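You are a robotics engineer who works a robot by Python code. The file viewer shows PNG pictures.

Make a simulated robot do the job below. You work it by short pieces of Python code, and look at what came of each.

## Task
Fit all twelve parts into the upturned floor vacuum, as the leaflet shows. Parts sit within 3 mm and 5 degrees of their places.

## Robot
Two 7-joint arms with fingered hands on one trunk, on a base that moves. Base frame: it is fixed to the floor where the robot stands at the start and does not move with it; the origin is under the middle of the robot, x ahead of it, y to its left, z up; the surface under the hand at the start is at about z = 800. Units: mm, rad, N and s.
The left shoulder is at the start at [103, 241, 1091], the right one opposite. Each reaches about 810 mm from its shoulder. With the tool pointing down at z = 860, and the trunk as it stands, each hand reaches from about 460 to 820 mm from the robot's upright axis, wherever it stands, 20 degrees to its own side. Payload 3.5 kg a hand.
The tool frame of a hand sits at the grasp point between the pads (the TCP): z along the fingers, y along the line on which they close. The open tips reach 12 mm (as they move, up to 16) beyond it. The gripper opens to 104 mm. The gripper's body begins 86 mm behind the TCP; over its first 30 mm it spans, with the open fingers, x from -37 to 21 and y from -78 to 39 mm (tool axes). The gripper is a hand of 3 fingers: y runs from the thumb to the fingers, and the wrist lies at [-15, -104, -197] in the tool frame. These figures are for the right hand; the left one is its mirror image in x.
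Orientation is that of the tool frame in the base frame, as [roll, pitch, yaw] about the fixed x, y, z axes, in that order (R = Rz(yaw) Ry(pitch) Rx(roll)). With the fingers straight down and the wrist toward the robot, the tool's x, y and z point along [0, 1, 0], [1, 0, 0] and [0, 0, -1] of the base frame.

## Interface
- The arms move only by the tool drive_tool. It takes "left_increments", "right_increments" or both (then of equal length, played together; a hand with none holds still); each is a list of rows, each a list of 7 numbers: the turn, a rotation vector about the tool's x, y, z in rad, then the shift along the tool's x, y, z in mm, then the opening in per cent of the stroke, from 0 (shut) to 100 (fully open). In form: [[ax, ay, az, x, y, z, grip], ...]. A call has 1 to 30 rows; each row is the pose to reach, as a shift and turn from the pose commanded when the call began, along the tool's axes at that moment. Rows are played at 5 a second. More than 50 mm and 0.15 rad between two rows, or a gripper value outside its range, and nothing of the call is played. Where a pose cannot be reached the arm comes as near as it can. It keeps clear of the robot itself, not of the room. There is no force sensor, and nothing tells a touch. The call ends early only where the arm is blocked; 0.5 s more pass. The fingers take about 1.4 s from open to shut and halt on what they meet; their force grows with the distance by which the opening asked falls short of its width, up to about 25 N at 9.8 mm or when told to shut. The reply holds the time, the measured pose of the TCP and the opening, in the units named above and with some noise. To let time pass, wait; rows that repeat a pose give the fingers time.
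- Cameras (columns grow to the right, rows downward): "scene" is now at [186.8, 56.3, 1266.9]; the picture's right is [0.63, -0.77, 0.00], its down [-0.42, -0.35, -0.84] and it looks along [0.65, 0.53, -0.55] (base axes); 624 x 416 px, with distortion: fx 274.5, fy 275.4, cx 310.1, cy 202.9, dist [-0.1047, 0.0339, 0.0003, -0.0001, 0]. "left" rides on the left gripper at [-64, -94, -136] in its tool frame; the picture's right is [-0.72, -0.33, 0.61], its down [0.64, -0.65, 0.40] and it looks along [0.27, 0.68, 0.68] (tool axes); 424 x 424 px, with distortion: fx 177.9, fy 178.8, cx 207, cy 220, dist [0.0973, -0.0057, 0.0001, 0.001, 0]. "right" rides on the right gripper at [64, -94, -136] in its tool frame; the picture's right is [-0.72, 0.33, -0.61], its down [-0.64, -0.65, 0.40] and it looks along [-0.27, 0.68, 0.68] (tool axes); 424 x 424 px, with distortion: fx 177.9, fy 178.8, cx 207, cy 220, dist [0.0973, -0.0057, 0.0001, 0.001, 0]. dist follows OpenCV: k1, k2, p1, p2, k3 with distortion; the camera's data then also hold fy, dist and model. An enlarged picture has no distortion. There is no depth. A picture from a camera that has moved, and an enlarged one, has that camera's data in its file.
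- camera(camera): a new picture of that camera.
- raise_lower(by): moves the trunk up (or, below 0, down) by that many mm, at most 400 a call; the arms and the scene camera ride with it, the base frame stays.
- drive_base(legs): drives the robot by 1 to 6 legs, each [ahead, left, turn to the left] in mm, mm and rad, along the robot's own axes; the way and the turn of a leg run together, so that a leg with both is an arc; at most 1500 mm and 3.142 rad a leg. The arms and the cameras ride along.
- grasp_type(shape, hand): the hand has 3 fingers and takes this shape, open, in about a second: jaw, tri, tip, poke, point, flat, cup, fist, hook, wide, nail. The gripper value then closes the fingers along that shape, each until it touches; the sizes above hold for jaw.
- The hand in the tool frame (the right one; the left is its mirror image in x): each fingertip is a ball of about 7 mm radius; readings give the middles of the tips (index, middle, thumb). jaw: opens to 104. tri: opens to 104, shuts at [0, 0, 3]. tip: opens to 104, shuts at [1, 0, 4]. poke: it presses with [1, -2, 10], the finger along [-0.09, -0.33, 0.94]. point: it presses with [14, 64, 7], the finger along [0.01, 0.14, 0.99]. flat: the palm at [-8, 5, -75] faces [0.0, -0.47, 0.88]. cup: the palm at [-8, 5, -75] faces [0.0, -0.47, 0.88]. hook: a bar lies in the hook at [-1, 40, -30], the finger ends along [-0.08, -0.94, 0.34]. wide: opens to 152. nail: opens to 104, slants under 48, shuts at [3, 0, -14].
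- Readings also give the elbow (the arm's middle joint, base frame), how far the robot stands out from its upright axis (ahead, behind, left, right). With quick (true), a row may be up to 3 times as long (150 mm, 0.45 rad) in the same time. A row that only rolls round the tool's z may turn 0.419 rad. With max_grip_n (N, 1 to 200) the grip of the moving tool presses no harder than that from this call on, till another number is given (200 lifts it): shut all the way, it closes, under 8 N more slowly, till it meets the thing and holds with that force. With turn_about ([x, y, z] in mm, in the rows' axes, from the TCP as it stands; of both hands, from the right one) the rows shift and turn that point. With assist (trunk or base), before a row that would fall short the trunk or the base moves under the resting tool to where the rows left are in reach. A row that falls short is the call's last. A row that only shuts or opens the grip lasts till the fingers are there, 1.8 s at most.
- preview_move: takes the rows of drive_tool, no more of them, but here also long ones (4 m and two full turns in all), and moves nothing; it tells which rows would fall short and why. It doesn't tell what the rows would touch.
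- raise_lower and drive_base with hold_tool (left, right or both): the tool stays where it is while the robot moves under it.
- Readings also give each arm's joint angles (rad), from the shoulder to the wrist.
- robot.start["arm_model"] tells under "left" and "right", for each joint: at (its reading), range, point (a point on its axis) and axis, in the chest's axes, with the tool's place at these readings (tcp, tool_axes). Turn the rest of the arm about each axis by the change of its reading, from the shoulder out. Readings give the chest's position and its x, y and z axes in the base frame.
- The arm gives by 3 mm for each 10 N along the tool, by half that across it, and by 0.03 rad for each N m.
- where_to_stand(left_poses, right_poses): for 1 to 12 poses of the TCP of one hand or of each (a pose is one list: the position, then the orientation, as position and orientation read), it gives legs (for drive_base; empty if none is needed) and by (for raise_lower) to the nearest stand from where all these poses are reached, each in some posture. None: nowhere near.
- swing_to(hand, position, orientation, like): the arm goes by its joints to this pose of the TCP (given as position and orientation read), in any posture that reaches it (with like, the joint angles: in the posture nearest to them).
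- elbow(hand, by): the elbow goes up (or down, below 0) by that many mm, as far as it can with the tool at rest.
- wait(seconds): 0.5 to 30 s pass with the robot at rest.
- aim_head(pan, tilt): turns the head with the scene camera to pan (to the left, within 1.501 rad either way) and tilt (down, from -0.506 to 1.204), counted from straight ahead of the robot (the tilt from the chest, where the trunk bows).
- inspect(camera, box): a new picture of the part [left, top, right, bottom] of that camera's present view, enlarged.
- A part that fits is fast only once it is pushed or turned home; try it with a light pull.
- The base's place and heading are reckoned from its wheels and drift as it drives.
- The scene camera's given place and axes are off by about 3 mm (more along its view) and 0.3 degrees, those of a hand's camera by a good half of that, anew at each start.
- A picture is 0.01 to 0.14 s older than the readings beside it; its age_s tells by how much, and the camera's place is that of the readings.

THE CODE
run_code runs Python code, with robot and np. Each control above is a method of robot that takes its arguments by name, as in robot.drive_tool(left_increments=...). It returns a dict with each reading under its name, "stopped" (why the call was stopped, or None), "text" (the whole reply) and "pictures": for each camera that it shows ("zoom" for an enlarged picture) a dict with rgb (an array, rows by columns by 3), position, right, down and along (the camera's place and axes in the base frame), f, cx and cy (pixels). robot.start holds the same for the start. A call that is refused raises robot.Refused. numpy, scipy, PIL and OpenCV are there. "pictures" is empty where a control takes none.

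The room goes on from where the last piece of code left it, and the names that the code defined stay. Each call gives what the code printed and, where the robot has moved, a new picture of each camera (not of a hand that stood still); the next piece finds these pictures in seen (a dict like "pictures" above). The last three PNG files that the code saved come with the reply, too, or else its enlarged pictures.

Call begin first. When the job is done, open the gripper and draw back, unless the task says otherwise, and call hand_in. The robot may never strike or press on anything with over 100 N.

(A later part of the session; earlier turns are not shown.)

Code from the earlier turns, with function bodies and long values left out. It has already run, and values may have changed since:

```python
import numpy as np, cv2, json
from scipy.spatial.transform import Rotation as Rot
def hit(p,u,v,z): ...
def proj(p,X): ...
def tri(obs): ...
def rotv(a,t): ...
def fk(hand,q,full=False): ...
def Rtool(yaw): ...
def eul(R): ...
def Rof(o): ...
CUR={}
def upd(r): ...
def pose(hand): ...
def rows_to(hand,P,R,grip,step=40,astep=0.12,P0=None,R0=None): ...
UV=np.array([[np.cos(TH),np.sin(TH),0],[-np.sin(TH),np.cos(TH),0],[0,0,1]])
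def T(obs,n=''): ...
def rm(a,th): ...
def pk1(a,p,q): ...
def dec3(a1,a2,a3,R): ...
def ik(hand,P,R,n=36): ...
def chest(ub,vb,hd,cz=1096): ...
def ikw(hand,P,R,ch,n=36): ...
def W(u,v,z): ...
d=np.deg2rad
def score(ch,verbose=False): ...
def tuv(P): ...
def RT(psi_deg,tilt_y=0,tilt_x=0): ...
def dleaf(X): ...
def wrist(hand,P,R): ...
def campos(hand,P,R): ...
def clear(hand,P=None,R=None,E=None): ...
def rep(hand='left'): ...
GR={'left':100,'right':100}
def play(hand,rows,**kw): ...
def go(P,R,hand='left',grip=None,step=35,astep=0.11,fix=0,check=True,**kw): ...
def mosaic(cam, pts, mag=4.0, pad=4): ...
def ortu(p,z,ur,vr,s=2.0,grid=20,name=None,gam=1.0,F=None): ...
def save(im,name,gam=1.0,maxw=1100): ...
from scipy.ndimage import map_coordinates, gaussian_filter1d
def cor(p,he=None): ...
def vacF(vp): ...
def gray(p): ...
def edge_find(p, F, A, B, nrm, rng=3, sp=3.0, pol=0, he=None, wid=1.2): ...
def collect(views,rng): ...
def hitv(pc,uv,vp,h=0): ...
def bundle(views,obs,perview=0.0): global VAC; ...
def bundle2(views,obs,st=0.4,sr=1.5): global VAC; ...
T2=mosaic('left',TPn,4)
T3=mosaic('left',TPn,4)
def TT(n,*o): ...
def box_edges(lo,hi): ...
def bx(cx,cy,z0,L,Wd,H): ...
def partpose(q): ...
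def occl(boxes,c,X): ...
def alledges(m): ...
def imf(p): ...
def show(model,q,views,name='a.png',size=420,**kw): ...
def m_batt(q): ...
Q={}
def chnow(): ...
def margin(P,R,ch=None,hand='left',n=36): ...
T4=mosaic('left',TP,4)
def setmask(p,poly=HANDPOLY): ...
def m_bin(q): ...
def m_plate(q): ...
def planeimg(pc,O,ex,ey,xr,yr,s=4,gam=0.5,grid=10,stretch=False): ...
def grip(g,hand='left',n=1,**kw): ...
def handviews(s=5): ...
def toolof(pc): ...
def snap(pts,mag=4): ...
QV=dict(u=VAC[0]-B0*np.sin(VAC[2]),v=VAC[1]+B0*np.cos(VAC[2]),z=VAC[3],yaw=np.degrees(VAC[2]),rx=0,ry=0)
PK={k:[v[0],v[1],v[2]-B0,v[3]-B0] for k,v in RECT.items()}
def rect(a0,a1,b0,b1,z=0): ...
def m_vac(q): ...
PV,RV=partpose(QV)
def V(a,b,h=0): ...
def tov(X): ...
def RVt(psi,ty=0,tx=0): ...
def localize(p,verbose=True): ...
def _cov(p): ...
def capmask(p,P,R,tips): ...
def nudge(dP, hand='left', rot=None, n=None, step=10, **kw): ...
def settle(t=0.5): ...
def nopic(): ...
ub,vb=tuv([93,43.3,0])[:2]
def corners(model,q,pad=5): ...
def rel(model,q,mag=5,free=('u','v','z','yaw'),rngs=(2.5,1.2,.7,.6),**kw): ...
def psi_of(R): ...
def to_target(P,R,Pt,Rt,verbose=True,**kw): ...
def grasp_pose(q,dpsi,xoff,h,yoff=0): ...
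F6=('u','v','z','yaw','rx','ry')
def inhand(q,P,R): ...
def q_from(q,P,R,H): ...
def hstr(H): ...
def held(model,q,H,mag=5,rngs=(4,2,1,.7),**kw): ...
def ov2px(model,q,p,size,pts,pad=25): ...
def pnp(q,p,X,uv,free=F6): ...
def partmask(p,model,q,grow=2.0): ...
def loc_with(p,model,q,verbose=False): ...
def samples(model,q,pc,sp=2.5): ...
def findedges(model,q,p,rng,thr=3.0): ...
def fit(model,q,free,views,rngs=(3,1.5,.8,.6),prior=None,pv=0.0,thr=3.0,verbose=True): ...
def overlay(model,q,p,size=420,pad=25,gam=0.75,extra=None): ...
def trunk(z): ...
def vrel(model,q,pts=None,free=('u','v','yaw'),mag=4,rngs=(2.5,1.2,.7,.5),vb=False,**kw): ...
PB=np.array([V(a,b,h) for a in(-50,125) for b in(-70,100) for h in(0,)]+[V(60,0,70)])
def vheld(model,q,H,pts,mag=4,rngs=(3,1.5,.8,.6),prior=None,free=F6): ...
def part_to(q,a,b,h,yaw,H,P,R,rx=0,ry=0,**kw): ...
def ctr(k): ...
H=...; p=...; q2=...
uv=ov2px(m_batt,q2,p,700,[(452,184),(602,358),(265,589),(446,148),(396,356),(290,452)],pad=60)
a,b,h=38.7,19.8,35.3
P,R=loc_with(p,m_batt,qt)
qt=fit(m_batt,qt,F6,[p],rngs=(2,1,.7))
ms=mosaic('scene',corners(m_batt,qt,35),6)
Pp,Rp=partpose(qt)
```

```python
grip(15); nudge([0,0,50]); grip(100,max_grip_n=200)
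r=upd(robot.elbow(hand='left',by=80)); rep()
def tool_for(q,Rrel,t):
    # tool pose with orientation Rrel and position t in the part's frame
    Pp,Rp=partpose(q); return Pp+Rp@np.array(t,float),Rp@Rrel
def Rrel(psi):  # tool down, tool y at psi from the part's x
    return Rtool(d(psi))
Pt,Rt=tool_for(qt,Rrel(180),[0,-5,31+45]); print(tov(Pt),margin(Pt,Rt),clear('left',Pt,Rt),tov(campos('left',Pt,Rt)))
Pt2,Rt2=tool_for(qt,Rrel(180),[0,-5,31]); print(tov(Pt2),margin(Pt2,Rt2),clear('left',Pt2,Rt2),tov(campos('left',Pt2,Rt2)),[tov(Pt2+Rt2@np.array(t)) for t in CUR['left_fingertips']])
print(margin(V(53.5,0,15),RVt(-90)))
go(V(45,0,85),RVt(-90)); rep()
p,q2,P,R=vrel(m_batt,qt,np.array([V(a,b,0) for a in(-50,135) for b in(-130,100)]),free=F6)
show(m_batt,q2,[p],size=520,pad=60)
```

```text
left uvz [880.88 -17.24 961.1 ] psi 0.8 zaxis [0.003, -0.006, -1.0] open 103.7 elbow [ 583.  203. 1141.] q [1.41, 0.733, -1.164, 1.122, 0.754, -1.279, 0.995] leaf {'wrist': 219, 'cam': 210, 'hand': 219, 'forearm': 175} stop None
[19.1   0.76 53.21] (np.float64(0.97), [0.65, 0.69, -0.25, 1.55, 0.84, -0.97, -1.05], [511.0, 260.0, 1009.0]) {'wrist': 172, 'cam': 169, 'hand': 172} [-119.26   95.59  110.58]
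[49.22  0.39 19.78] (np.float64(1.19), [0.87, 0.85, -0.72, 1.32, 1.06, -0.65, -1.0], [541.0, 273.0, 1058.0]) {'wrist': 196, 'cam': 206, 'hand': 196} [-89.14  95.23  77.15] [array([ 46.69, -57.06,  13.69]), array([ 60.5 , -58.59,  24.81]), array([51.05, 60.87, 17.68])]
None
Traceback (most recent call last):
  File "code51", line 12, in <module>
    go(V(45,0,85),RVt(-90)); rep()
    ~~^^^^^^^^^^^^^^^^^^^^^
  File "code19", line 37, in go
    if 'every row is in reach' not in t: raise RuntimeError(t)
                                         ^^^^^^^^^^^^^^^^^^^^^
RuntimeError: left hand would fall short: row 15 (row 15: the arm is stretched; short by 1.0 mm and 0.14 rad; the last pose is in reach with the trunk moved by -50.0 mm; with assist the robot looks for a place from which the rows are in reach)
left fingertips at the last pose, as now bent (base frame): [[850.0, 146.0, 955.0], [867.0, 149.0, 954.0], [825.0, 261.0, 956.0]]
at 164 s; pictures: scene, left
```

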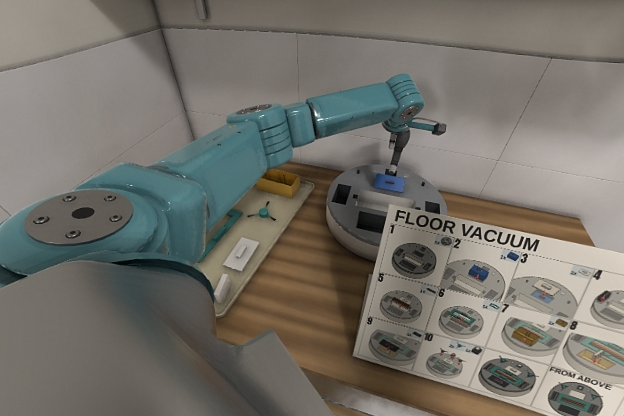

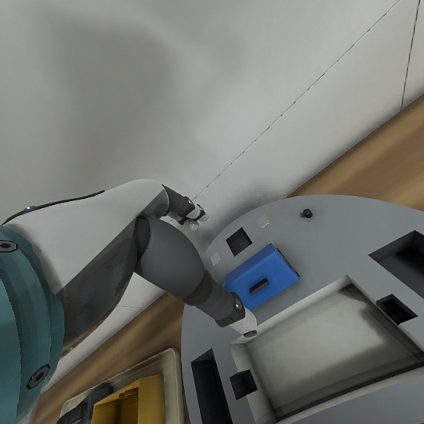

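```python
for cz in(1110,1080,1050): print(cz,margin(V(53.5,0,15),RVt(-90),chest(ub,vb,-.325,cz)))
trunk(1075); rep()
Pt,Rt=tool_for(qt,Rrel(180),[0,-5,31+70]); go(V(30,10,100),RVt(-60)); go(Pt,Rt); rep()
PB2=np.array([V(a,b,0) for a in(-50,135) for b in(-130,100)]+[V(50,0,45)])
p,q2,P,R=vrel(m_batt,qt,PB2,free=F6)
show(m_batt,q2,[p],size=520,pad=60)
```

```text
1110 (np.float64(0.47), [1.86, 0.23, 1.99, 0.5, 1.8, 1.51, 1.41], [609.0, 82.0, 1114.0])
1080 (np.float64(0.66), [1.8, 0.79, -1.45, 0.69, 2.06, -1.32, -1.13], [628.0, 189.0, 1073.0])
1050 (np.float64(0.6), [1.81, 0.84, -1.25, 0.81, 1.9, -1.41, -1.03], [636.0, 200.0, 1042.0])
chest [178.4, 13.8, 1074.9] None
left uvz [880.4  -15.14 962.7 ] psi 0.8 zaxis [0.008, -0.006, -1.0] open 103.7 elbow [ 623.  210. 1059.] q [1.712, 0.855, -1.07, 1.381, 0.845, -1.602, 0.96] leaf {'wrist': 218, 'cam': 209, 'hand': 218, 'forearm': 175} stop None
left uvz [824.45 -18.89 944.9 ] psi -89.3 zaxis [0.668, 0.002, -0.744] open 103.7 elbow [ 579.  325. 1034.] q [1.395, 1.255, -0.951, 1.906, 1.155, -0.929, -0.539] leaf {'wrist': 163, 'cam': 150, 'hand': 163, 'forearm': 163} stop None
u=886.43(0.29) v=-19.23(0.20) z=865.80(0.21) yaw=90.11(0.32) rx=-42.15(0.19) ry=-0.70(0.25) | n 166 mad 0.10
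at 172 s; pictures: scene, right, left, a.png
```

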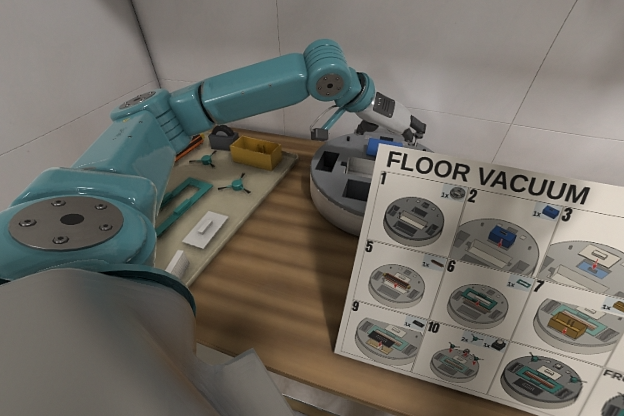

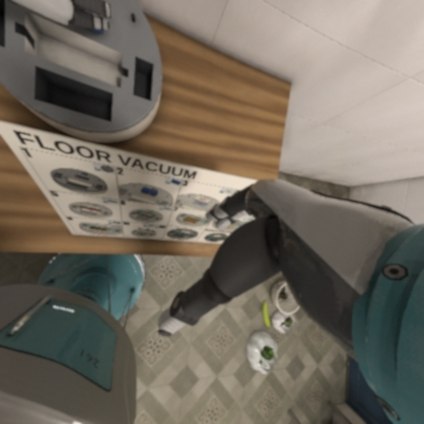

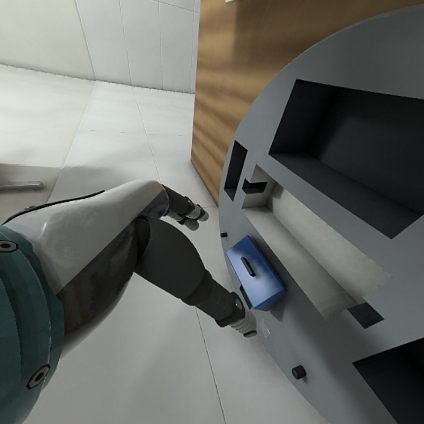

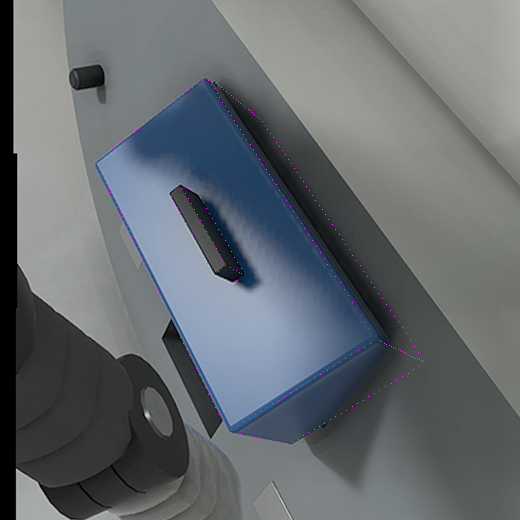

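```python
grip(92)
Pt,Rt=tool_for(qt,Rrel(180),[0,-3.5,28+22]); to_target(P,R,Pt,Rt,step=10)
p,q2,P,R=vrel(m_batt,qt,PB2,free=None)
Pt,Rt=tool_for(qt,Rrel(180),[0,-3.5,28]); to_target(P,R,Pt,Rt,step=5)
p,q2,P,R=vrel(m_batt,qt,PB2,free=None); print([tov(P+R@np.array(t)) for t in CUR['left_fingertips']],partpose(qt)[1].T@(P-partpose(qt)[0]))
grip(68); settle(); print(CUR['left_opening'],CUR['left_fingertips'])
H=inhand(qt,P,R)
p,q2,H,P,R=vheld(m_batt,qt,H,PB2)
i1=overlay(m_batt,q2,p,520,pad=60)
nudge([0,0,8],step=3); settle(); print(CUR['left_opening'],CUR['left_fingertips'])
p,q2,H,P,R=vheld(m_batt,q2,H,PB2)
save(np.hstack([i1,overlay(m_batt,q2,p,520,pad=60)]),'a.png')
```

```text
move [ 32.77  -1.02 -39.17] rot deg [-0.26 -0.24 -0.26]
move [ 14.05  -0.46 -16.  ] rot deg [-0.04  0.06  0.07]
[array([ 48.71, -54.42,  11.22]), array([ 61.21, -54.87,  23.05]), array([52.01, 56.01, 15.77])] [ 0.36 -4.64 28.82]
73.9 [[-6.3, 45.3, 3.4], [10.8, 45.4, 4.1], [-0.1, -44.2, 2.1]]
part abh [75.37 -9.24 -8.49] yaw 84.07 rx -46.38 ry 2.51 n 311 83 mad 0.09 | tcp [50.4   0.83 18.01] | H [ 0.74  9.71 36.51] [175.71  -5.27 -87.11] open 73.9
74.3 [[-6.3, 45.3, 3.4], [10.8, 45.4, 4.1], [-0.1, -44.2, 2.1]]
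part abh [ 76.09 -13.8   -2.07] yaw 80.92 rx -45.07 ry 2.86 n 337 62 mad 0.05 | tcp [49.96  0.22 25.52] | H [ 0.9 13.7 38.1] [176.88  -7.72 -85.02] open 74.3
at 181 s; pictures: scene, left, a.png
```

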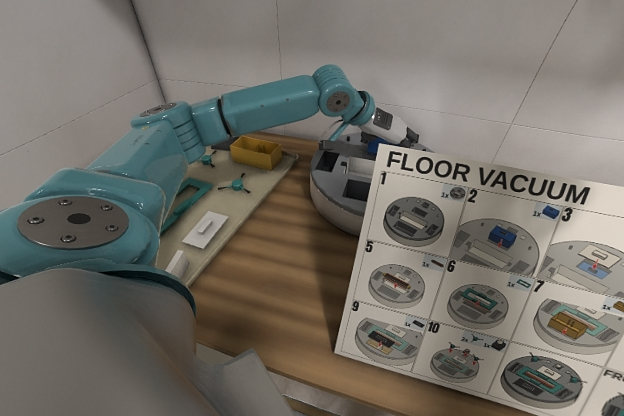

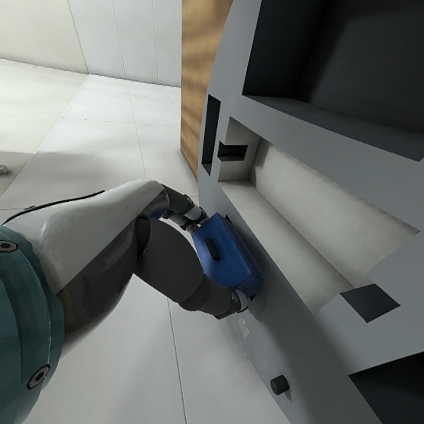

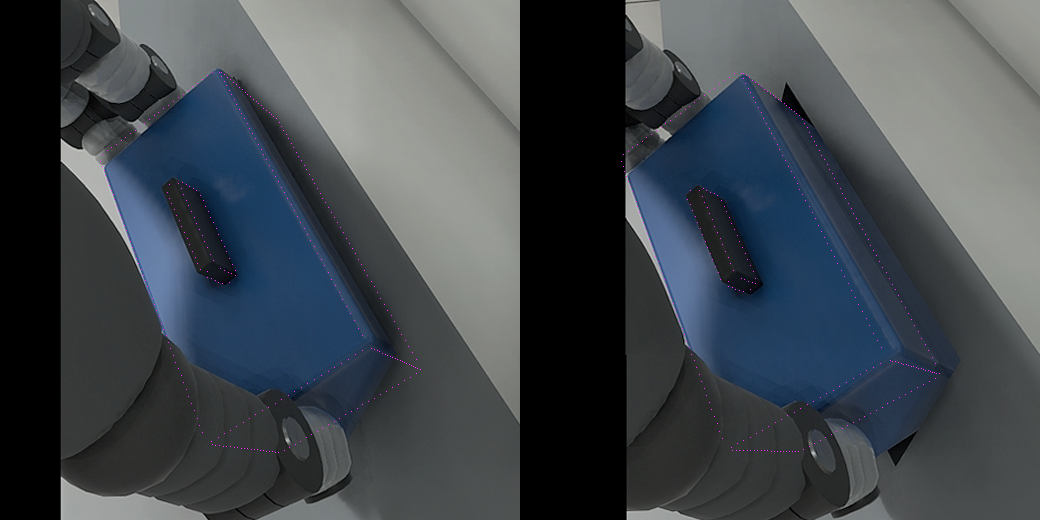

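```python
H=(np.array([-4.3,0.3,28.8]),Rrel(180).T); print(hstr(H))
nudge([0,0,30],step=5); settle(); print(CUR['left_opening'])
go(V(50,0,50),RVt(-90),step=5,astep=0.05); rep()
p,q2,H,P,R=vheld(m_batt,qt,H,PB2,prior=dict(u=2,v=2,z=2,yaw=2,rx=2,ry=2)); print(CUR['left_fingertips'])
show(m_batt,q2,[p],size=600,pad=60,extra=(m_vac,QV))
```

```text
[-4.3  0.3 28.8] [180.   0. -90.]
72.8
left uvz [870.16 -18.63 922.5 ] psi -89.5 zaxis [0.004, -0.002, -1.0] open 74.6 elbow [ 627.  187. 1061.] q [1.712, 0.759, -0.969, 0.723, 1.676, -1.515, -1.037] leaf {'wrist': 325, 'cam': 243, 'hand': 304, 'forearm': 205} stop None
part abh [44.81  1.29 20.56] yaw 90.28 rx -1.82 ry -0.84 n 375 111 mad 0.02 | tcp [49.07  1.68 50.3 ] | H [-4.41  0.39 29.72] [178.46   0.82 -90.16] open 73.6
[[-6.2, 44.9, 3.3], [10.7, 44.7, 4.6], [0.3, -43.9, 3.0]]
at 187 s; pictures: scene, left, a.png
```

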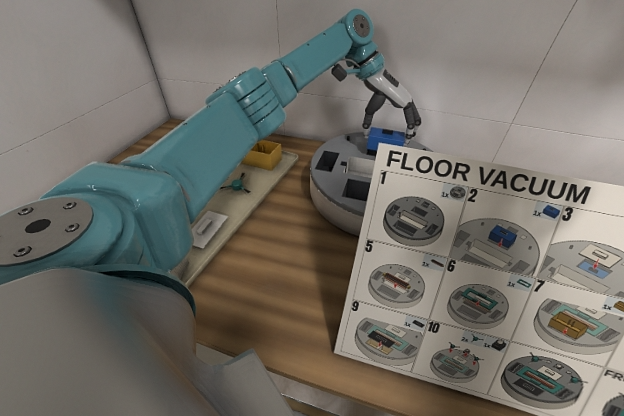

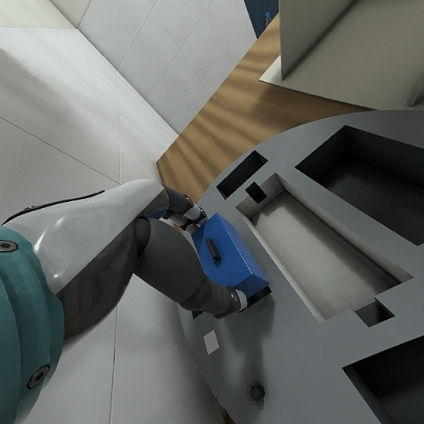

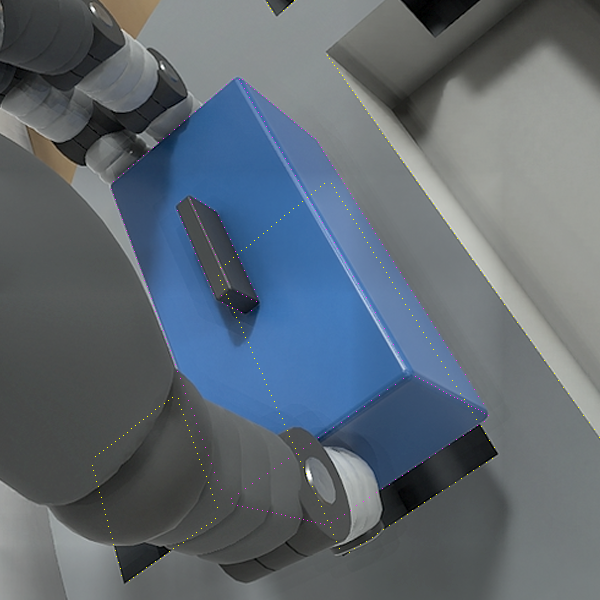

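```python
PR=dict(u=1,v=1,z=1,yaw=1,rx=1,ry=1)
def align(model,q,H,P,R,a,b,hs,yaw,pts,**kw):
    for h in hs:
        part_to(q,a,b,h,yaw,H,P,R,step=4)
        p,q,H,P,R=vheld(model,q,H,pts,prior=PR,**kw)
    return p,q,H,P,R
p,q2,H,P,R=align(m_batt,q2,H,P,R,*ctr('batt'),[12,3,2],90,PB2)
rep(); show(m_batt,q2,[p],size=700,pad=40,extra=(m_vac,QV))
```

```text
move [ 9.64 -0.8  -8.72] rot deg [-0.85  1.81 -0.27]
part abh [53.08 -0.91 10.8 ] yaw 89.75 rx -0.63 ry -0.23 n 369 110 mad 0.02 | tcp [58.24 -0.22 40.43] | H [-4.32  0.37 29.77] [177.75   0.9  -90.  ] open 73.8
move [ 0.74  1.07 -7.86] rot deg [-0.24  0.63  0.25]
part abh [53.33 -0.66  3.71] yaw 90.27 rx -1.06 ry -0.41 n 348 111 mad 0.02 | tcp [58.32  0.29 33.74] | H [-3.64  0.5  30.24] [176.37   1.3  -90.57] open 75.3
move [ 0.73  0.87 -1.81] rot deg [-0.42  1.06 -0.27]
part abh [52.48  0.02  2.22] yaw 89.84 rx -0.29 ry 0.14 n 339 110 mad 0.05 | tcp [57.8   1.18 31.99] | H [-3.51  0.54 30.05] [176.26   1.07 -90.08] open 73.6
left uvz [878.12 -19.81 904.6 ] psi -89.6 zaxis [-0.06, -0.022, -0.998] open 73.6 elbow [ 627.  129. 1079.] q [1.808, 0.574, -0.976, 0.25, 1.658, -1.569, -1.279] leaf {'wrist': 343, 'cam': 260, 'hand': 321, 'forearm': 151} stop None
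at 192 s; pictures: scene, left, a.png
```

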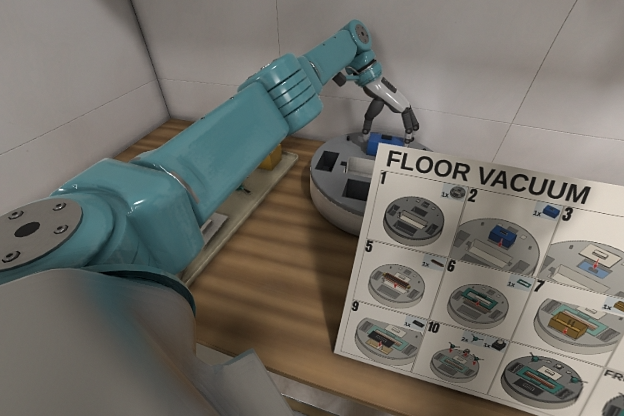

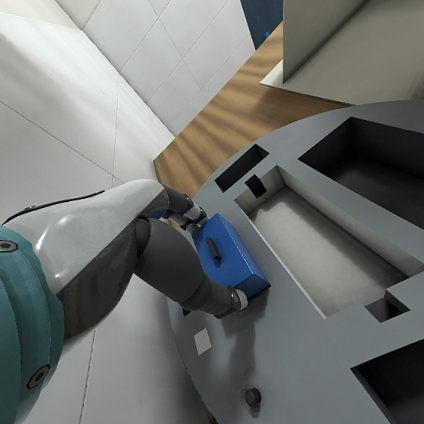

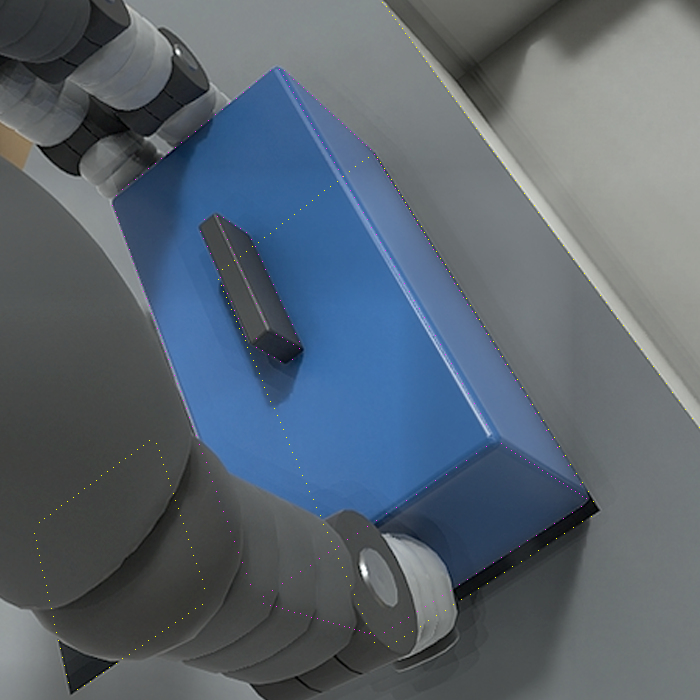

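```python
part_to(q2,*ctr('batt'),1.5,90,H,P,R,rx=-1.2)
p,q2,H,P,R=vheld(m_batt,q2,H,PB2,prior=PR)
e=tov(partpose(q2)[0])[:2]-ctr('batt'); print(e)
assert np.abs(e).max()<0.8
nudge(RV@np.array([-e[0],-e[1],-5.5]),step=2)
p,q2,H,P,R=vheld(m_batt,q2,H,PB2,prior=dict(u=.4,v=.4,z=.4,yaw=.5,rx=.5,ry=.5))
rep(); show(m_batt,q2,[p],size=600,pad=40,extra=(m_vac,QV))
```

```text
move [ 0.55 -0.07 -0.64] rot deg [ 0.15 -0.91  0.16]
part abh [56.21  0.32  1.09] yaw 90.06 rx -1.60 ry 0.05 n 368 111 mad 0.03 | tcp [60.94  1.43 31.1 ] | H [-3.41  0.48 30.2 ] [175.91   1.17 -90.33] open 74.0
[2.71 0.32]
Traceback (most recent call last):
  File "code56", line 5, in <module>
    assert np.abs(e).max()<0.8
           ^^^^^^^^^^^^^^^^^^^
AssertionError
at 193 s; pictures: scene, left, 756_zoom.png, 757_zoom.png, 758_zoom.png
```

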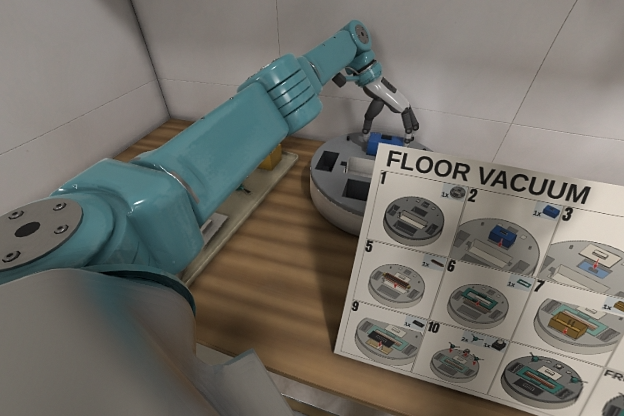

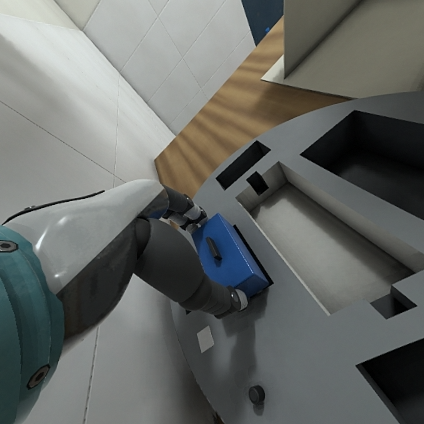

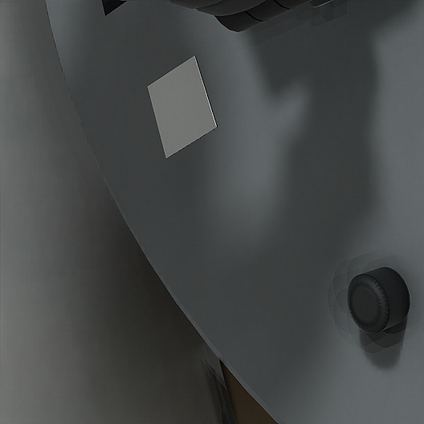

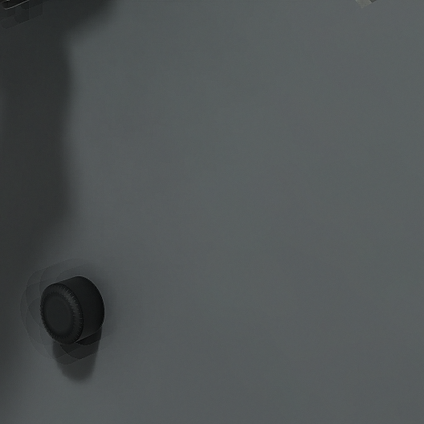

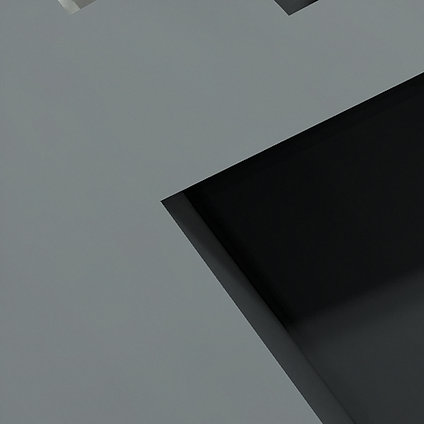

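```python
def centre(model,q,H,P,R,a,b,h,yaw,pts,tol=0.35,n=4,rx=0,ry=0,ytol=0.4,**kw):
    for i in range(n):
        part_to(q,a,b,h,yaw,H,P,R,rx=rx,ry=ry,step=3,verbose=False)
        p,q,H,P,R=vheld(model,q,H,pts,prior=PR,**kw)
        e=tov(partpose(q)[0])-[a,b,h]; ey=(q['yaw']-QV['yaw']-yaw+180)%360-180
        if np.abs(e[:2]).max()<tol and abs(ey)<ytol and abs(e[2])<1: return p,q,H,P,R,True
    return p,q,H,P,R,False
p,q2,H,P,R,ok=centre(m_batt,q2,H,P,R,*ctr('batt'),1.5,90,PB2,rx=-1.2)
if ok:
    nudge([0,0,-5.5],step=2)
    p,q2,H,P,R=vheld(m_batt,q2,H,PB2,prior=dict(u=.4,v=.4,z=.4,yaw=.5,rx=.5,ry=.5))
rep(); show(m_batt,q2,[p],size=600,pad=40,extra=(m_vac,QV))
```

```text
part abh [52.5  -0.04  0.47] yaw 90.23 rx 0.21 ry -0.06 n 335 112 mad 0.07 | tcp [58.26  0.94 30.5 ] | H [-4.18  0.28 30.31] [177.22   1.42 -90.53] open 73.8
part abh [54.26  0.55  1.83] yaw 90.10 rx -1.83 ry 0.27 n 335 111 mad 0.02 | tcp [58.76  1.69 31.85] | H [-3.66  0.42 30.14] [176.58   1.13 -90.4 ] open 73.5
part abh [52.26  0.24  1.93] yaw 90.07 rx -0.63 ry 0.05 n 333 106 mad 0.06 | tcp [57.95  0.87 31.7 ] | H [-4.53  0.14 29.97] [177.15   1.   -90.89] open 73.5
part abh [52.46  1.4   0.28] yaw 90.02 rx 0.95 ry -0.05 n 331 88 mad 0.04 | tcp [59.77  0.89 30.61] | H [-6.43 -0.89 30.52] [179.26   0.93 -90.82] open 72.1
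left uvz [881.03 -20.17 901.3 ] psi -90.4 zaxis [-0.029, -0.015, -0.999] open 72.1 elbow [ 630.  145. 1069.] q [1.778, 0.637, -1.042, 0.398, 1.73, -1.529, -1.227] leaf {'wrist': 340, 'cam': 260, 'hand': 322, 'forearm': 167} stop None
at 198 s; pictures: scene, a.png
```

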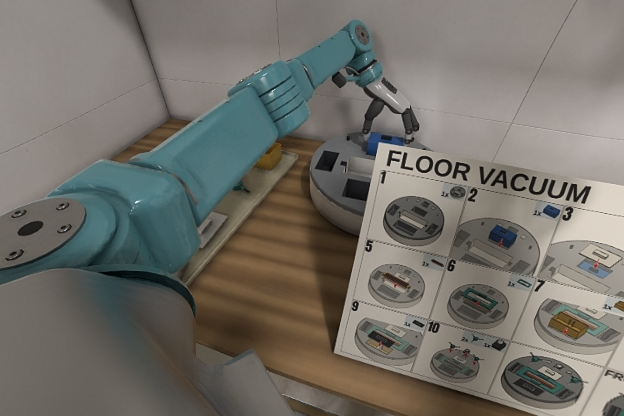

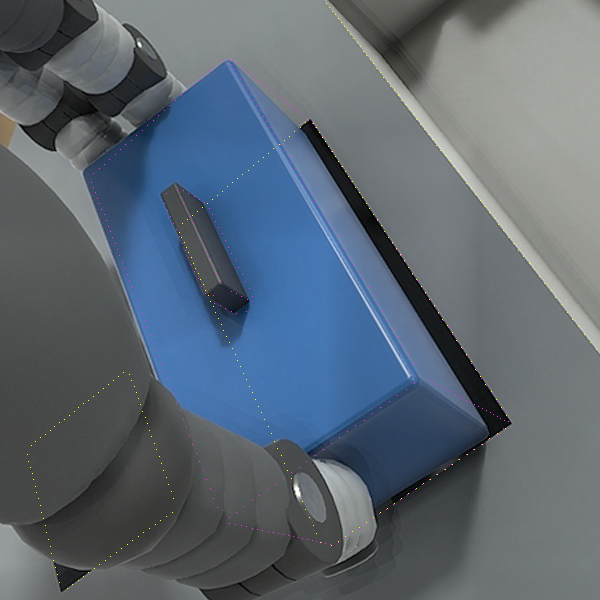

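```python
def findedges(model,q,p,rng,thr=3.0):
    pc=p['pc']; P,R=partpose(q); E=alledges(model(q)); g=imf(p); H,Wd=g.shape[:2]; out=[]; chan=q.get('chan')
    for i,s,off in samples(model,q,pc,q.get('sp',2.0)):
        if i in q.get('skip',()): continue
        A,B=P+R@(E[i][0]+off),P+R@(E[i][1]+off); X=A+(B-A)*s[:,None]; uv=proj(pc,X); ab=proj(pc,[A,B]); e=ab[1]-ab[0]
        if np.linalg.norm(e)<2 or ab.min()<-5000: continue
        e/=np.linalg.norm(e); n=np.array([-e[1],e[0]]); pxmm=pc['f']/((X.mean(0)-pc['position'])@pc['along']); rp=max(2.0,rng*pxmm); ts=np.arange(-rp-2,rp+2.01,0.5)
        usec=chan is not None and i<q.get('nchan',12) and E[i][2] is not None
        if usec: n*=np.sign((proj(pc,A+R@(E[i][2]+E[i][3]))[0]-ab[0])@n)
        G=uv[:,None,None,:]+ts[None,:,None,None]*n+np.array([-2,-1,0,1,2])[None,None,:,None]*e
        ok=(G[...,0].min((1,2))>2)&(G[...,1].min((1,2))>2)&(G[...,0].max((1,2))<Wd-3)&(G[...,1].max((1,2))<H-3)
        if p.get('mask') is not None:
            ok&=~p['mask'][np.clip(uv[:,1].astype(int),0,H-1),np.clip(uv[:,0].astype(int),0,Wd-1)]
        if not ok.any(): continue
        G=G[ok]; pr=np.stack([map_coordinates(g[...,k],[G[...,1],G[...,0]],order=1) for k in range(3)],-1).mean(2)
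        dg=gaussian_filter1d(pr,1.2,axis=1,order=1)*2
        gr=-(dg@np.array(chan,float)) if usec else np.linalg.norm(dg,axis=2)/1.732
        pts=[]
        for row,u0 in zip(gr,uv[ok]):
            sc=row*np.exp(-.5*(ts/(rp*.8))**2); pk=[j for j in range(4,len(ts)-4) if row[j]>=row[j-1] and row[j]>row[j+1] and row[j]>thr]
            if not pk: continue
            j=max(pk,key=lambda j:sc[j]); t=ts[j]+0.25*(row[j-1]-row[j+1])/(row[j-1]-2*row[j]+row[j+1]-1e-9); pts.append(u0+t*n)
        if pts: out.append((i,np.array(pts),pxmm,off))
    return out
uv=ov2px(m_batt,q2,p,600,[(230,60),(417,379),(490,434),(83,172),(302,124)],pad=40)
q3=pnp(q2,p,[(-a,b,h),(a,b,h),(a,b,0.3),(-a,-b,h),(-a,b,.3)],uv); q3['chan']=(-1,0,1)
q3=fit(m_batt,q3,F6,[p],rngs=(2,1,.7)); H=inhand(q3,P,R); print(tov(partpose(q3)[0]),hstr(H),CUR['left_fingertips'])
Pp,Rp=partpose(q3); print([tov(Pp+Rp@np.array([x,y,0])) for x in(-39,39) for y in(-20,20)])
show(m_batt,q3,[p],size=600,pad=40)
```

```text
pnp rms 2.18
u=875.92(0.11) v=-19.61(0.29) z=873.22(0.40) yaw=89.83(0.16) rx=-3.19(0.20) ry=-0.44(0.50) | n 111 mad 0.05 
[55.92  0.31  0.2 ] [-2.95  0.15 30.52] [175.13   1.34 -90.16] [[-5.2, 45.2, 4.1], [11.1, 45.1, 4.1], [-0.2, -43.9, 3.2]]
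[array([ 75.45, -38.92,   1.01]), array([ 35.51, -38.45,  -1.22]), array([76.34, 39.07,  1.61]), array([36.4 , 39.54, -0.62])]
at 198 s; pictures: a.png
```

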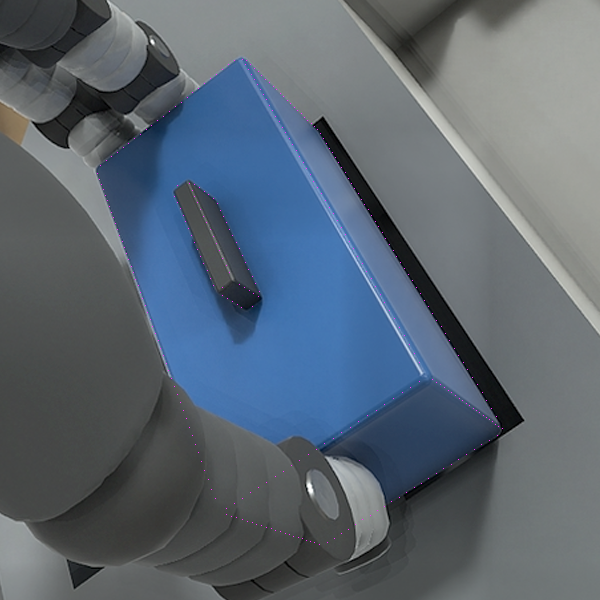

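```python
part_to(q3,*ctr('batt'),0.2,90,H,P,R,rx=-2.0)
p,q2,H,P,R=vheld(m_batt,q3,H,PB2,prior=PR)
e=tov(partpose(q2)[0])[:2]-ctr('batt'); print(e)
if np.abs(e).max()<0.9:
    nudge(RV@np.array([-e[0]/2,-e[1]/2,-5]),step=2)
    p,q2,H,P,R=vheld(m_batt,dict(q2,skip=(0,2,4,6)),H,PB2,prior=PR)
rep(); show(m_batt,q2,[p],size=600,pad=40)
```

```text
move [-1.79 -0.04 -0.09] rot deg [-0.44  1.19  0.66]
part abh [53.37 -1.06  0.12] yaw 90.50 rx -2.84 ry 0.47 n 337 111 mad 0.06 | tcp [57.38  0.53 30.79] | H [-2.58  0.66 30.86] [174.49   1.23 -90.47] open 73.6
[-0.13 -1.06]
left uvz [877.28 -20.63 903.3 ] psi -89.4 zaxis [-0.048, -0.032, -0.998] open 73.6 elbow [ 634.  153. 1066.] q [1.763, 0.656, -1.031, 0.435, 1.742, -1.527, -1.192] leaf {'wrist': 339, 'cam': 257, 'hand': 320, 'forearm': 176} stop None
at 199 s; pictures: scene, a.png
```

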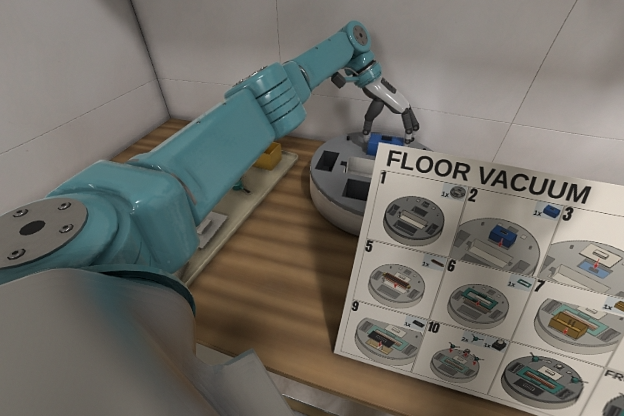

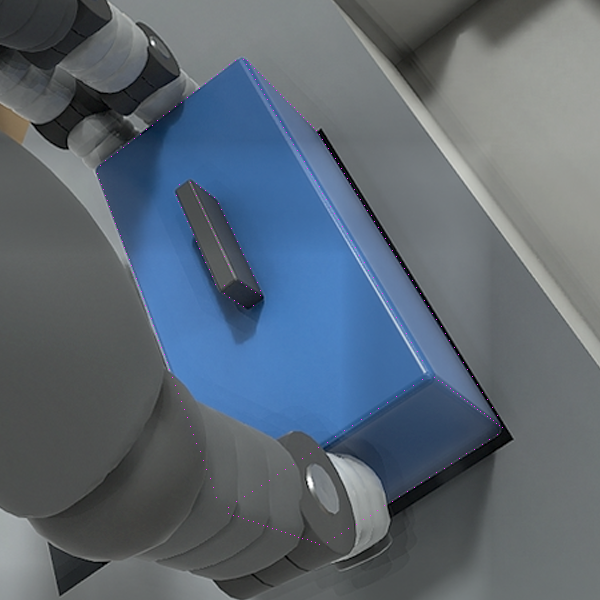

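```python
print(alledges(m_batt(q2))[0][:2])
BOT=tuple(i for i,e in enumerate(box_edges(*bx(0,0,0,1,1,1))) if e[0][2]==0 and e[1][2]==0); print(BOT)
nudge(RV@np.array([0,0.7,0])); nudge([0,0,-5],step=1.7)
p,q2,H,P,R=vheld(m_batt,dict(q2,skip=BOT),H,PB2,prior=PR)
rep(); show(m_batt,q2,[p],size=600,pad=40)
```

```text
(array([-38.9, -20. ,   0. ]), array([ 38.9, -20. ,   0. ]))
(0, 2, 4, 6)
part abh [53.7  -0.3  -4.85] yaw 90.38 rx -2.29 ry 0.56 n 337 62 mad 0.04 | tcp [57.83  0.95 25.77] | H [-2.7   0.35 30.8 ] [175.03   1.09 -90.37] open 73.5
left uvz [877.88 -21.1  898.3 ] psi -89.5 zaxis [-0.048, -0.03, -0.998] open 73.5 elbow [ 630.  151. 1065.] q [1.754, 0.654, -1.028, 0.428, 1.74, -1.522, -1.203] leaf {'wrist': 339, 'cam': 258, 'hand': 321, 'forearm': 173} stop None
at 202 s; pictures: scene, left, a.png
```

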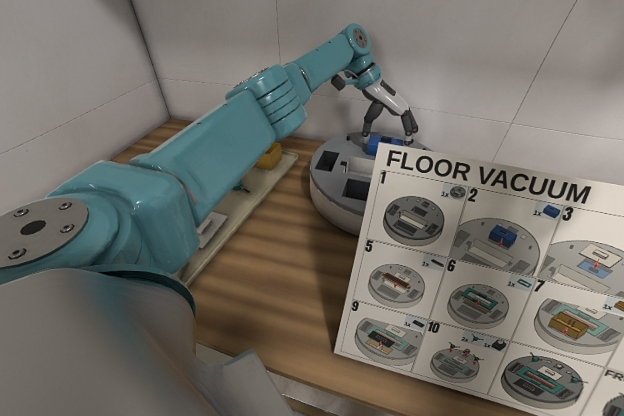

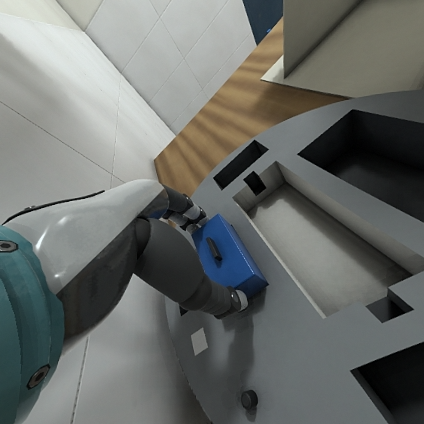

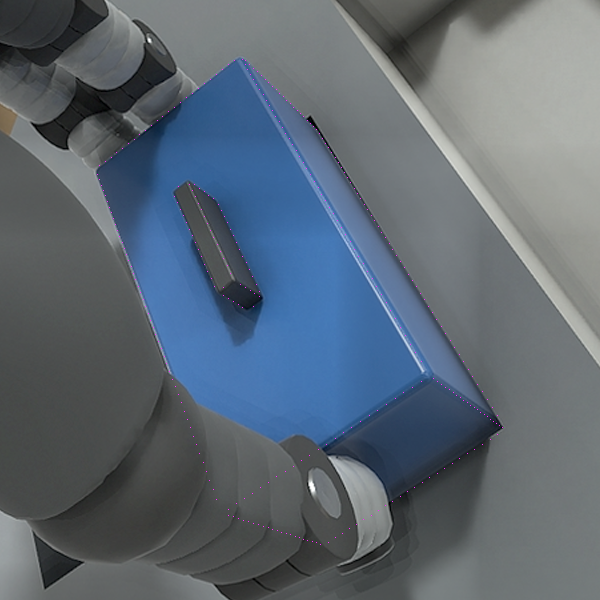

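```python
nudge(RV@np.array([0.4,0,-11]),step=2)
p,q2,H,P,R=vheld(m_batt,q2,H,PB2,prior=PR)
grip(73); grip(86); settle()
nudge([0,0,20]); go(V(30,0,90),RVt(-70)); go(V(60,25,90),RVt(-20)); 
qs=dict(q2,u=tuv(V(53.5,0))[0],v=tuv(V(53.5,0))[1],z=QV['z']-47,yaw=90+QV['yaw'],rx=0,ry=0)
settle(); p=snap(PB,4); P,R=localize(p)
def m_bh(q): return {'boxes':[bx(0,0,q['H'],q['hl'],q['hw'],q['hh'])]}
q5=fit(m_bh,dict(qs,chan=None,skip=(),bev=.4),['z'],[p],rngs=(3,1.5,.7)); print('battery bottom h',q5['z']-QV['z'])
rep(); show(m_bh,q5,[p],size=600,pad=170)
```

```text
part abh [ 53.42   0.16 -17.  ] yaw 90.36 rx -3.03 ry 0.43 n 333 56 mad 0.04 | tcp [57.54  0.98 14.04] | H [-2.65 -0.1  31.21] [174.25   1.25 -90.37] open 76.6
u=821.26(0.03) v=-20.13(0.07) z=872.53(0.09) yaw=0.43(0.03) rx=0.06(0.08) ry=-0.10(0.06) | n 447 mad 0.02 
z=825.83(0.24) | n 31 mad 0.12 
battery bottom h -47.19547063684797
left uvz [878.91   6.88 963.  ] psi -19.5 zaxis [-0.005, 0.001, -1.0] open 88.7 elbow [ 616.  253. 1064.] q [1.724, 1.0, -1.093, 1.41, 1.084, -1.408, 0.581] leaf {'wrist': 240, 'cam': 194, 'hand': 240, 'forearm': 212} stop None
at 211 s; pictures: scene, left, a.png
```

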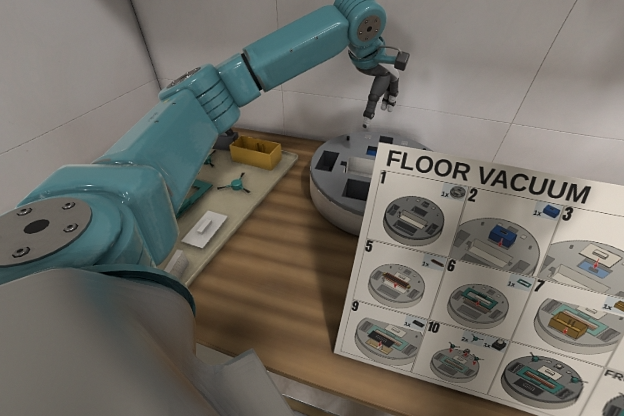

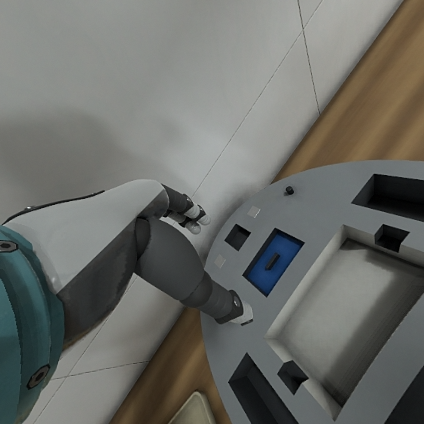

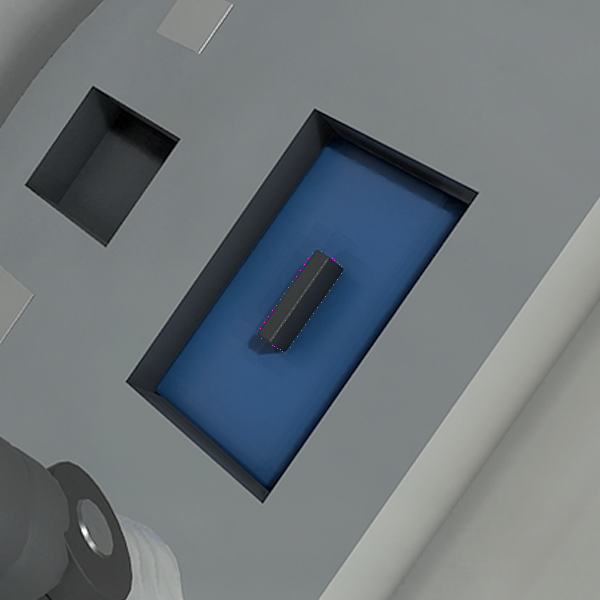

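```python
r=upd(robot.grasp_type(shape='poke',hand='left')); print(r['left_fingertips'],r['left_opening']); GR['left']=100
go(V(53.5,22,60),RVt(0)); settle(); print(CUR['left_fingertips'],CUR['left_opening']); rep()
P,R=pose('left'); pts=np.array([P+R@np.array([x,y,z]) for x in(-20,20) for y in(-60,60) for z in(-90,25)])
m=mosaic('right',pts,6); save(m,'a.png',maxw=600)
m=mosaic('scene',pts,6); save(m,'b.png',maxw=600)
```

```text
[[-2.9, -2.9, 2.2], [8.5, -1.9, -45.4], [-14.9, 3.7, -37.2]] 0.0
[[-1.7, -0.1, 2.7], [8.5, -3.4, -46.9], [-6.5, -2.7, -41.2]] 0.0
left uvz [873.44   4.2  934.6 ] psi 0.5 zaxis [0.002, 0.003, -1.0] open 0.0 elbow [ 619.  238. 1051.] q [1.677, 0.951, -1.134, 1.484, 0.883, -1.545, 1.014] leaf {'wrist': 205, 'cam': 200, 'hand': 205, 'forearm': 180} stop None
b.png scaled 0.9
at 214 s; pictures: scene, left, a.png, b.png
```

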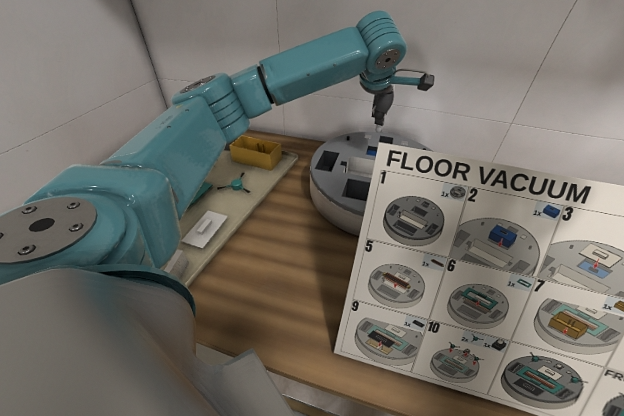

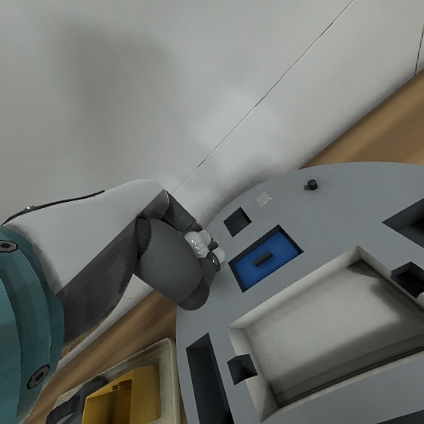

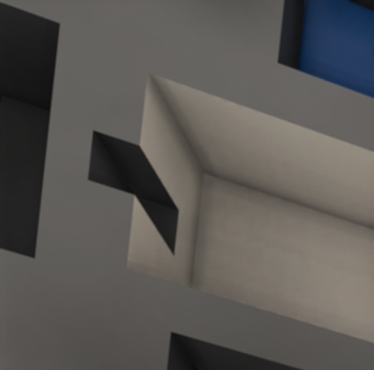

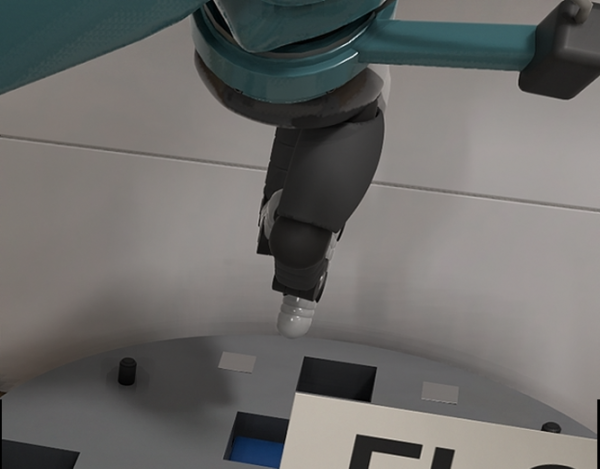

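```python
def look(pts=None,mag=3,occ=None):
    settle(); P0=tov(pose('left')[0])
    if pts is None: pts=np.array([V(np.clip(P0[0]+a,-135,135),np.clip(P0[1]+b,-140,140),0) for a in(-100,80) for b in(-100,100)])
    p=snap(pts,mag)
    P,R=loc_with(p,*occ) if occ else localize(p,False)
    return p,P,R
def press(a,b,h,psi,steps=(2,2,2,2),tilt=-20,occ=None,app=25,lift=True):
    R0=RVt(psi,0,tilt); tip=np.array(CUR['left_fingertips'][0])
    Pt=V(a,b,h+7)-R0@tip
    go(Pt+[0,0,app],R0); p,P,R=look(occ=occ); to_target(P,R,Pt+[0,0,3],R0,verbose=False,step=6)
    p,P,R=look(occ=occ); print('tip',tov(P+R@tip),'n',fit.n); e=Pt+[0,0,3]-P
    nudge([e[0],e[1],e[2]-3],step=2); c=0
    for s in (0,)+tuple(steps):
        if s: nudge([0,0,-s],step=1.5)
        c+=s; p,P,R=look(occ=occ); t=np.array(CUR['left_fingertips'][0])
        print('over',c,'tcp sink %.2f'%(Pt[2]-P[2]),'tip',tov(P+R@t),'finger',t,'n',fit.n)
    if lift: nudge([0,0,c+app],step=5)
    return p
p=press(53.5,24,-11.6,-30); rep(); save(p,'a.png',maxw=700)
```

```text
tip [53.59 23.93 -2.19] n 291
over 0 tcp sink -0.47 tip [53.63 24.   -4.14] finger [-1.7 -0.1  2.7] n 288
over 2 tcp sink 1.08 tip [53.14 23.05 -5.7 ] finger [-2.5  1.2  3.2] n 296
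over 4 tcp sink 1.38 tip [53.34 25.06 -5.97] finger [-1.   0.2  2.8] n 294
over 6 tcp sink 1.38 tip [53.18 24.95 -5.96] finger [-1.   0.2  2.8] n 299
over 8 tcp sink 2.01 tip [52.53 25.16 -7.4 ] finger [-1.3 -1.3  3.1] n 296
left uvz [875.23   5.89 895.1 ] psi -29.6 zaxis [0.299, -0.166, -0.94] open 0.0 elbow [ 575.  327. 1029.] q [1.412, 1.264, -1.14, 1.752, 0.822, -0.806, 0.78] leaf {'wrist': 197, 'cam': 166, 'hand': 197, 'forearm': 197} stop None
a.png scaled 0.868
at 226 s; pictures: scene, left, a.png
```

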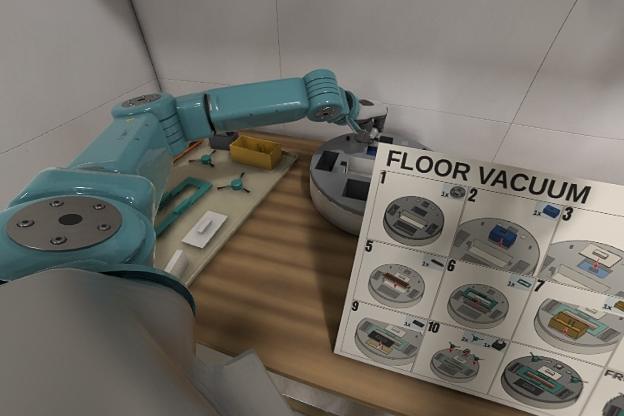

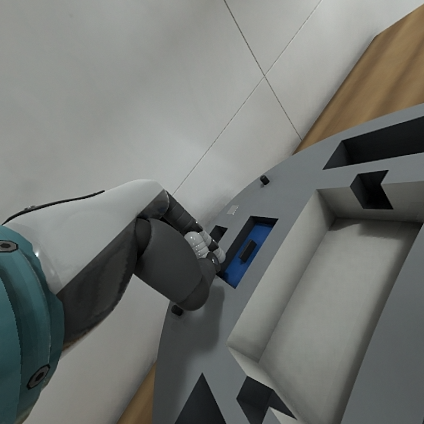

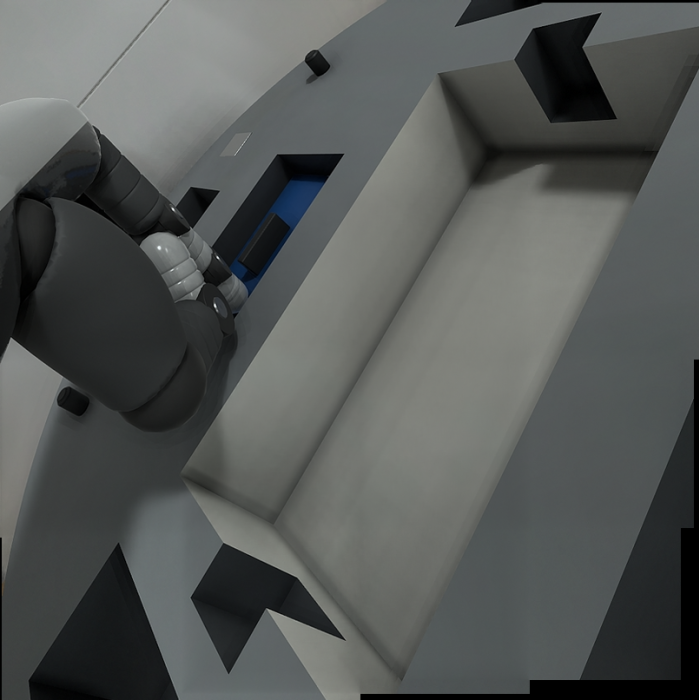

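```python
go(V(30,60,110),RVt(-30)); upd(robot.grasp_type(shape='jaw',hand='left')); GR['left']=100
trunk(1150)
go(W(680,230,990),RT(-60)); go(W(600,260,900),RT(-90,0,-25)); settle(); rep()
qc=dict(Q['cov'],H=2.5,z=810,bev=0.7)
C1=snap(corners(m_plate,qc,12),6)
qc=fit(m_plate,qc,['u','v','z','yaw','L','W','H','hl','hw','hh'],[T2,T3,T4,C1],rngs=(2,1.2,.8,.6),pv=0.7)
show(m_plate,qc,[C1,T4],size=640,pad=60)
```

```text
chest [152.0, 23.6, 1148.7] None
left uvz [596.69 260.35 899.8 ] psi -90.1 zaxis [0.0, -0.42, -0.907] open 96.9 elbow [ 350.  471. 1119.] q [1.871, 2.107, -1.995, 1.721, 2.601, -1.225, -1.74] leaf {'wrist': 453, 'cam': 417, 'hand': 291, 'forearm': 453} stop None
u=574.24(0.38) v=295.30(0.45) z=809.62(0.80) yaw=-2.07(0.05) L=91.55(0.25) W=51.66(0.17) H=3.00(0.23) hl=35.29(0.20) hw=11.38(0.13) hh=8.95(0.19) | n 682 mad 0.03 ('pv', [[-0.1, -0.2, -0.2], [-0.7, 0.2, 0.1], [-0.7, 0.1, 0.3], [1.6, -0.1, -0.3]])
at 236 s; pictures: scene, right, left, a.png
```

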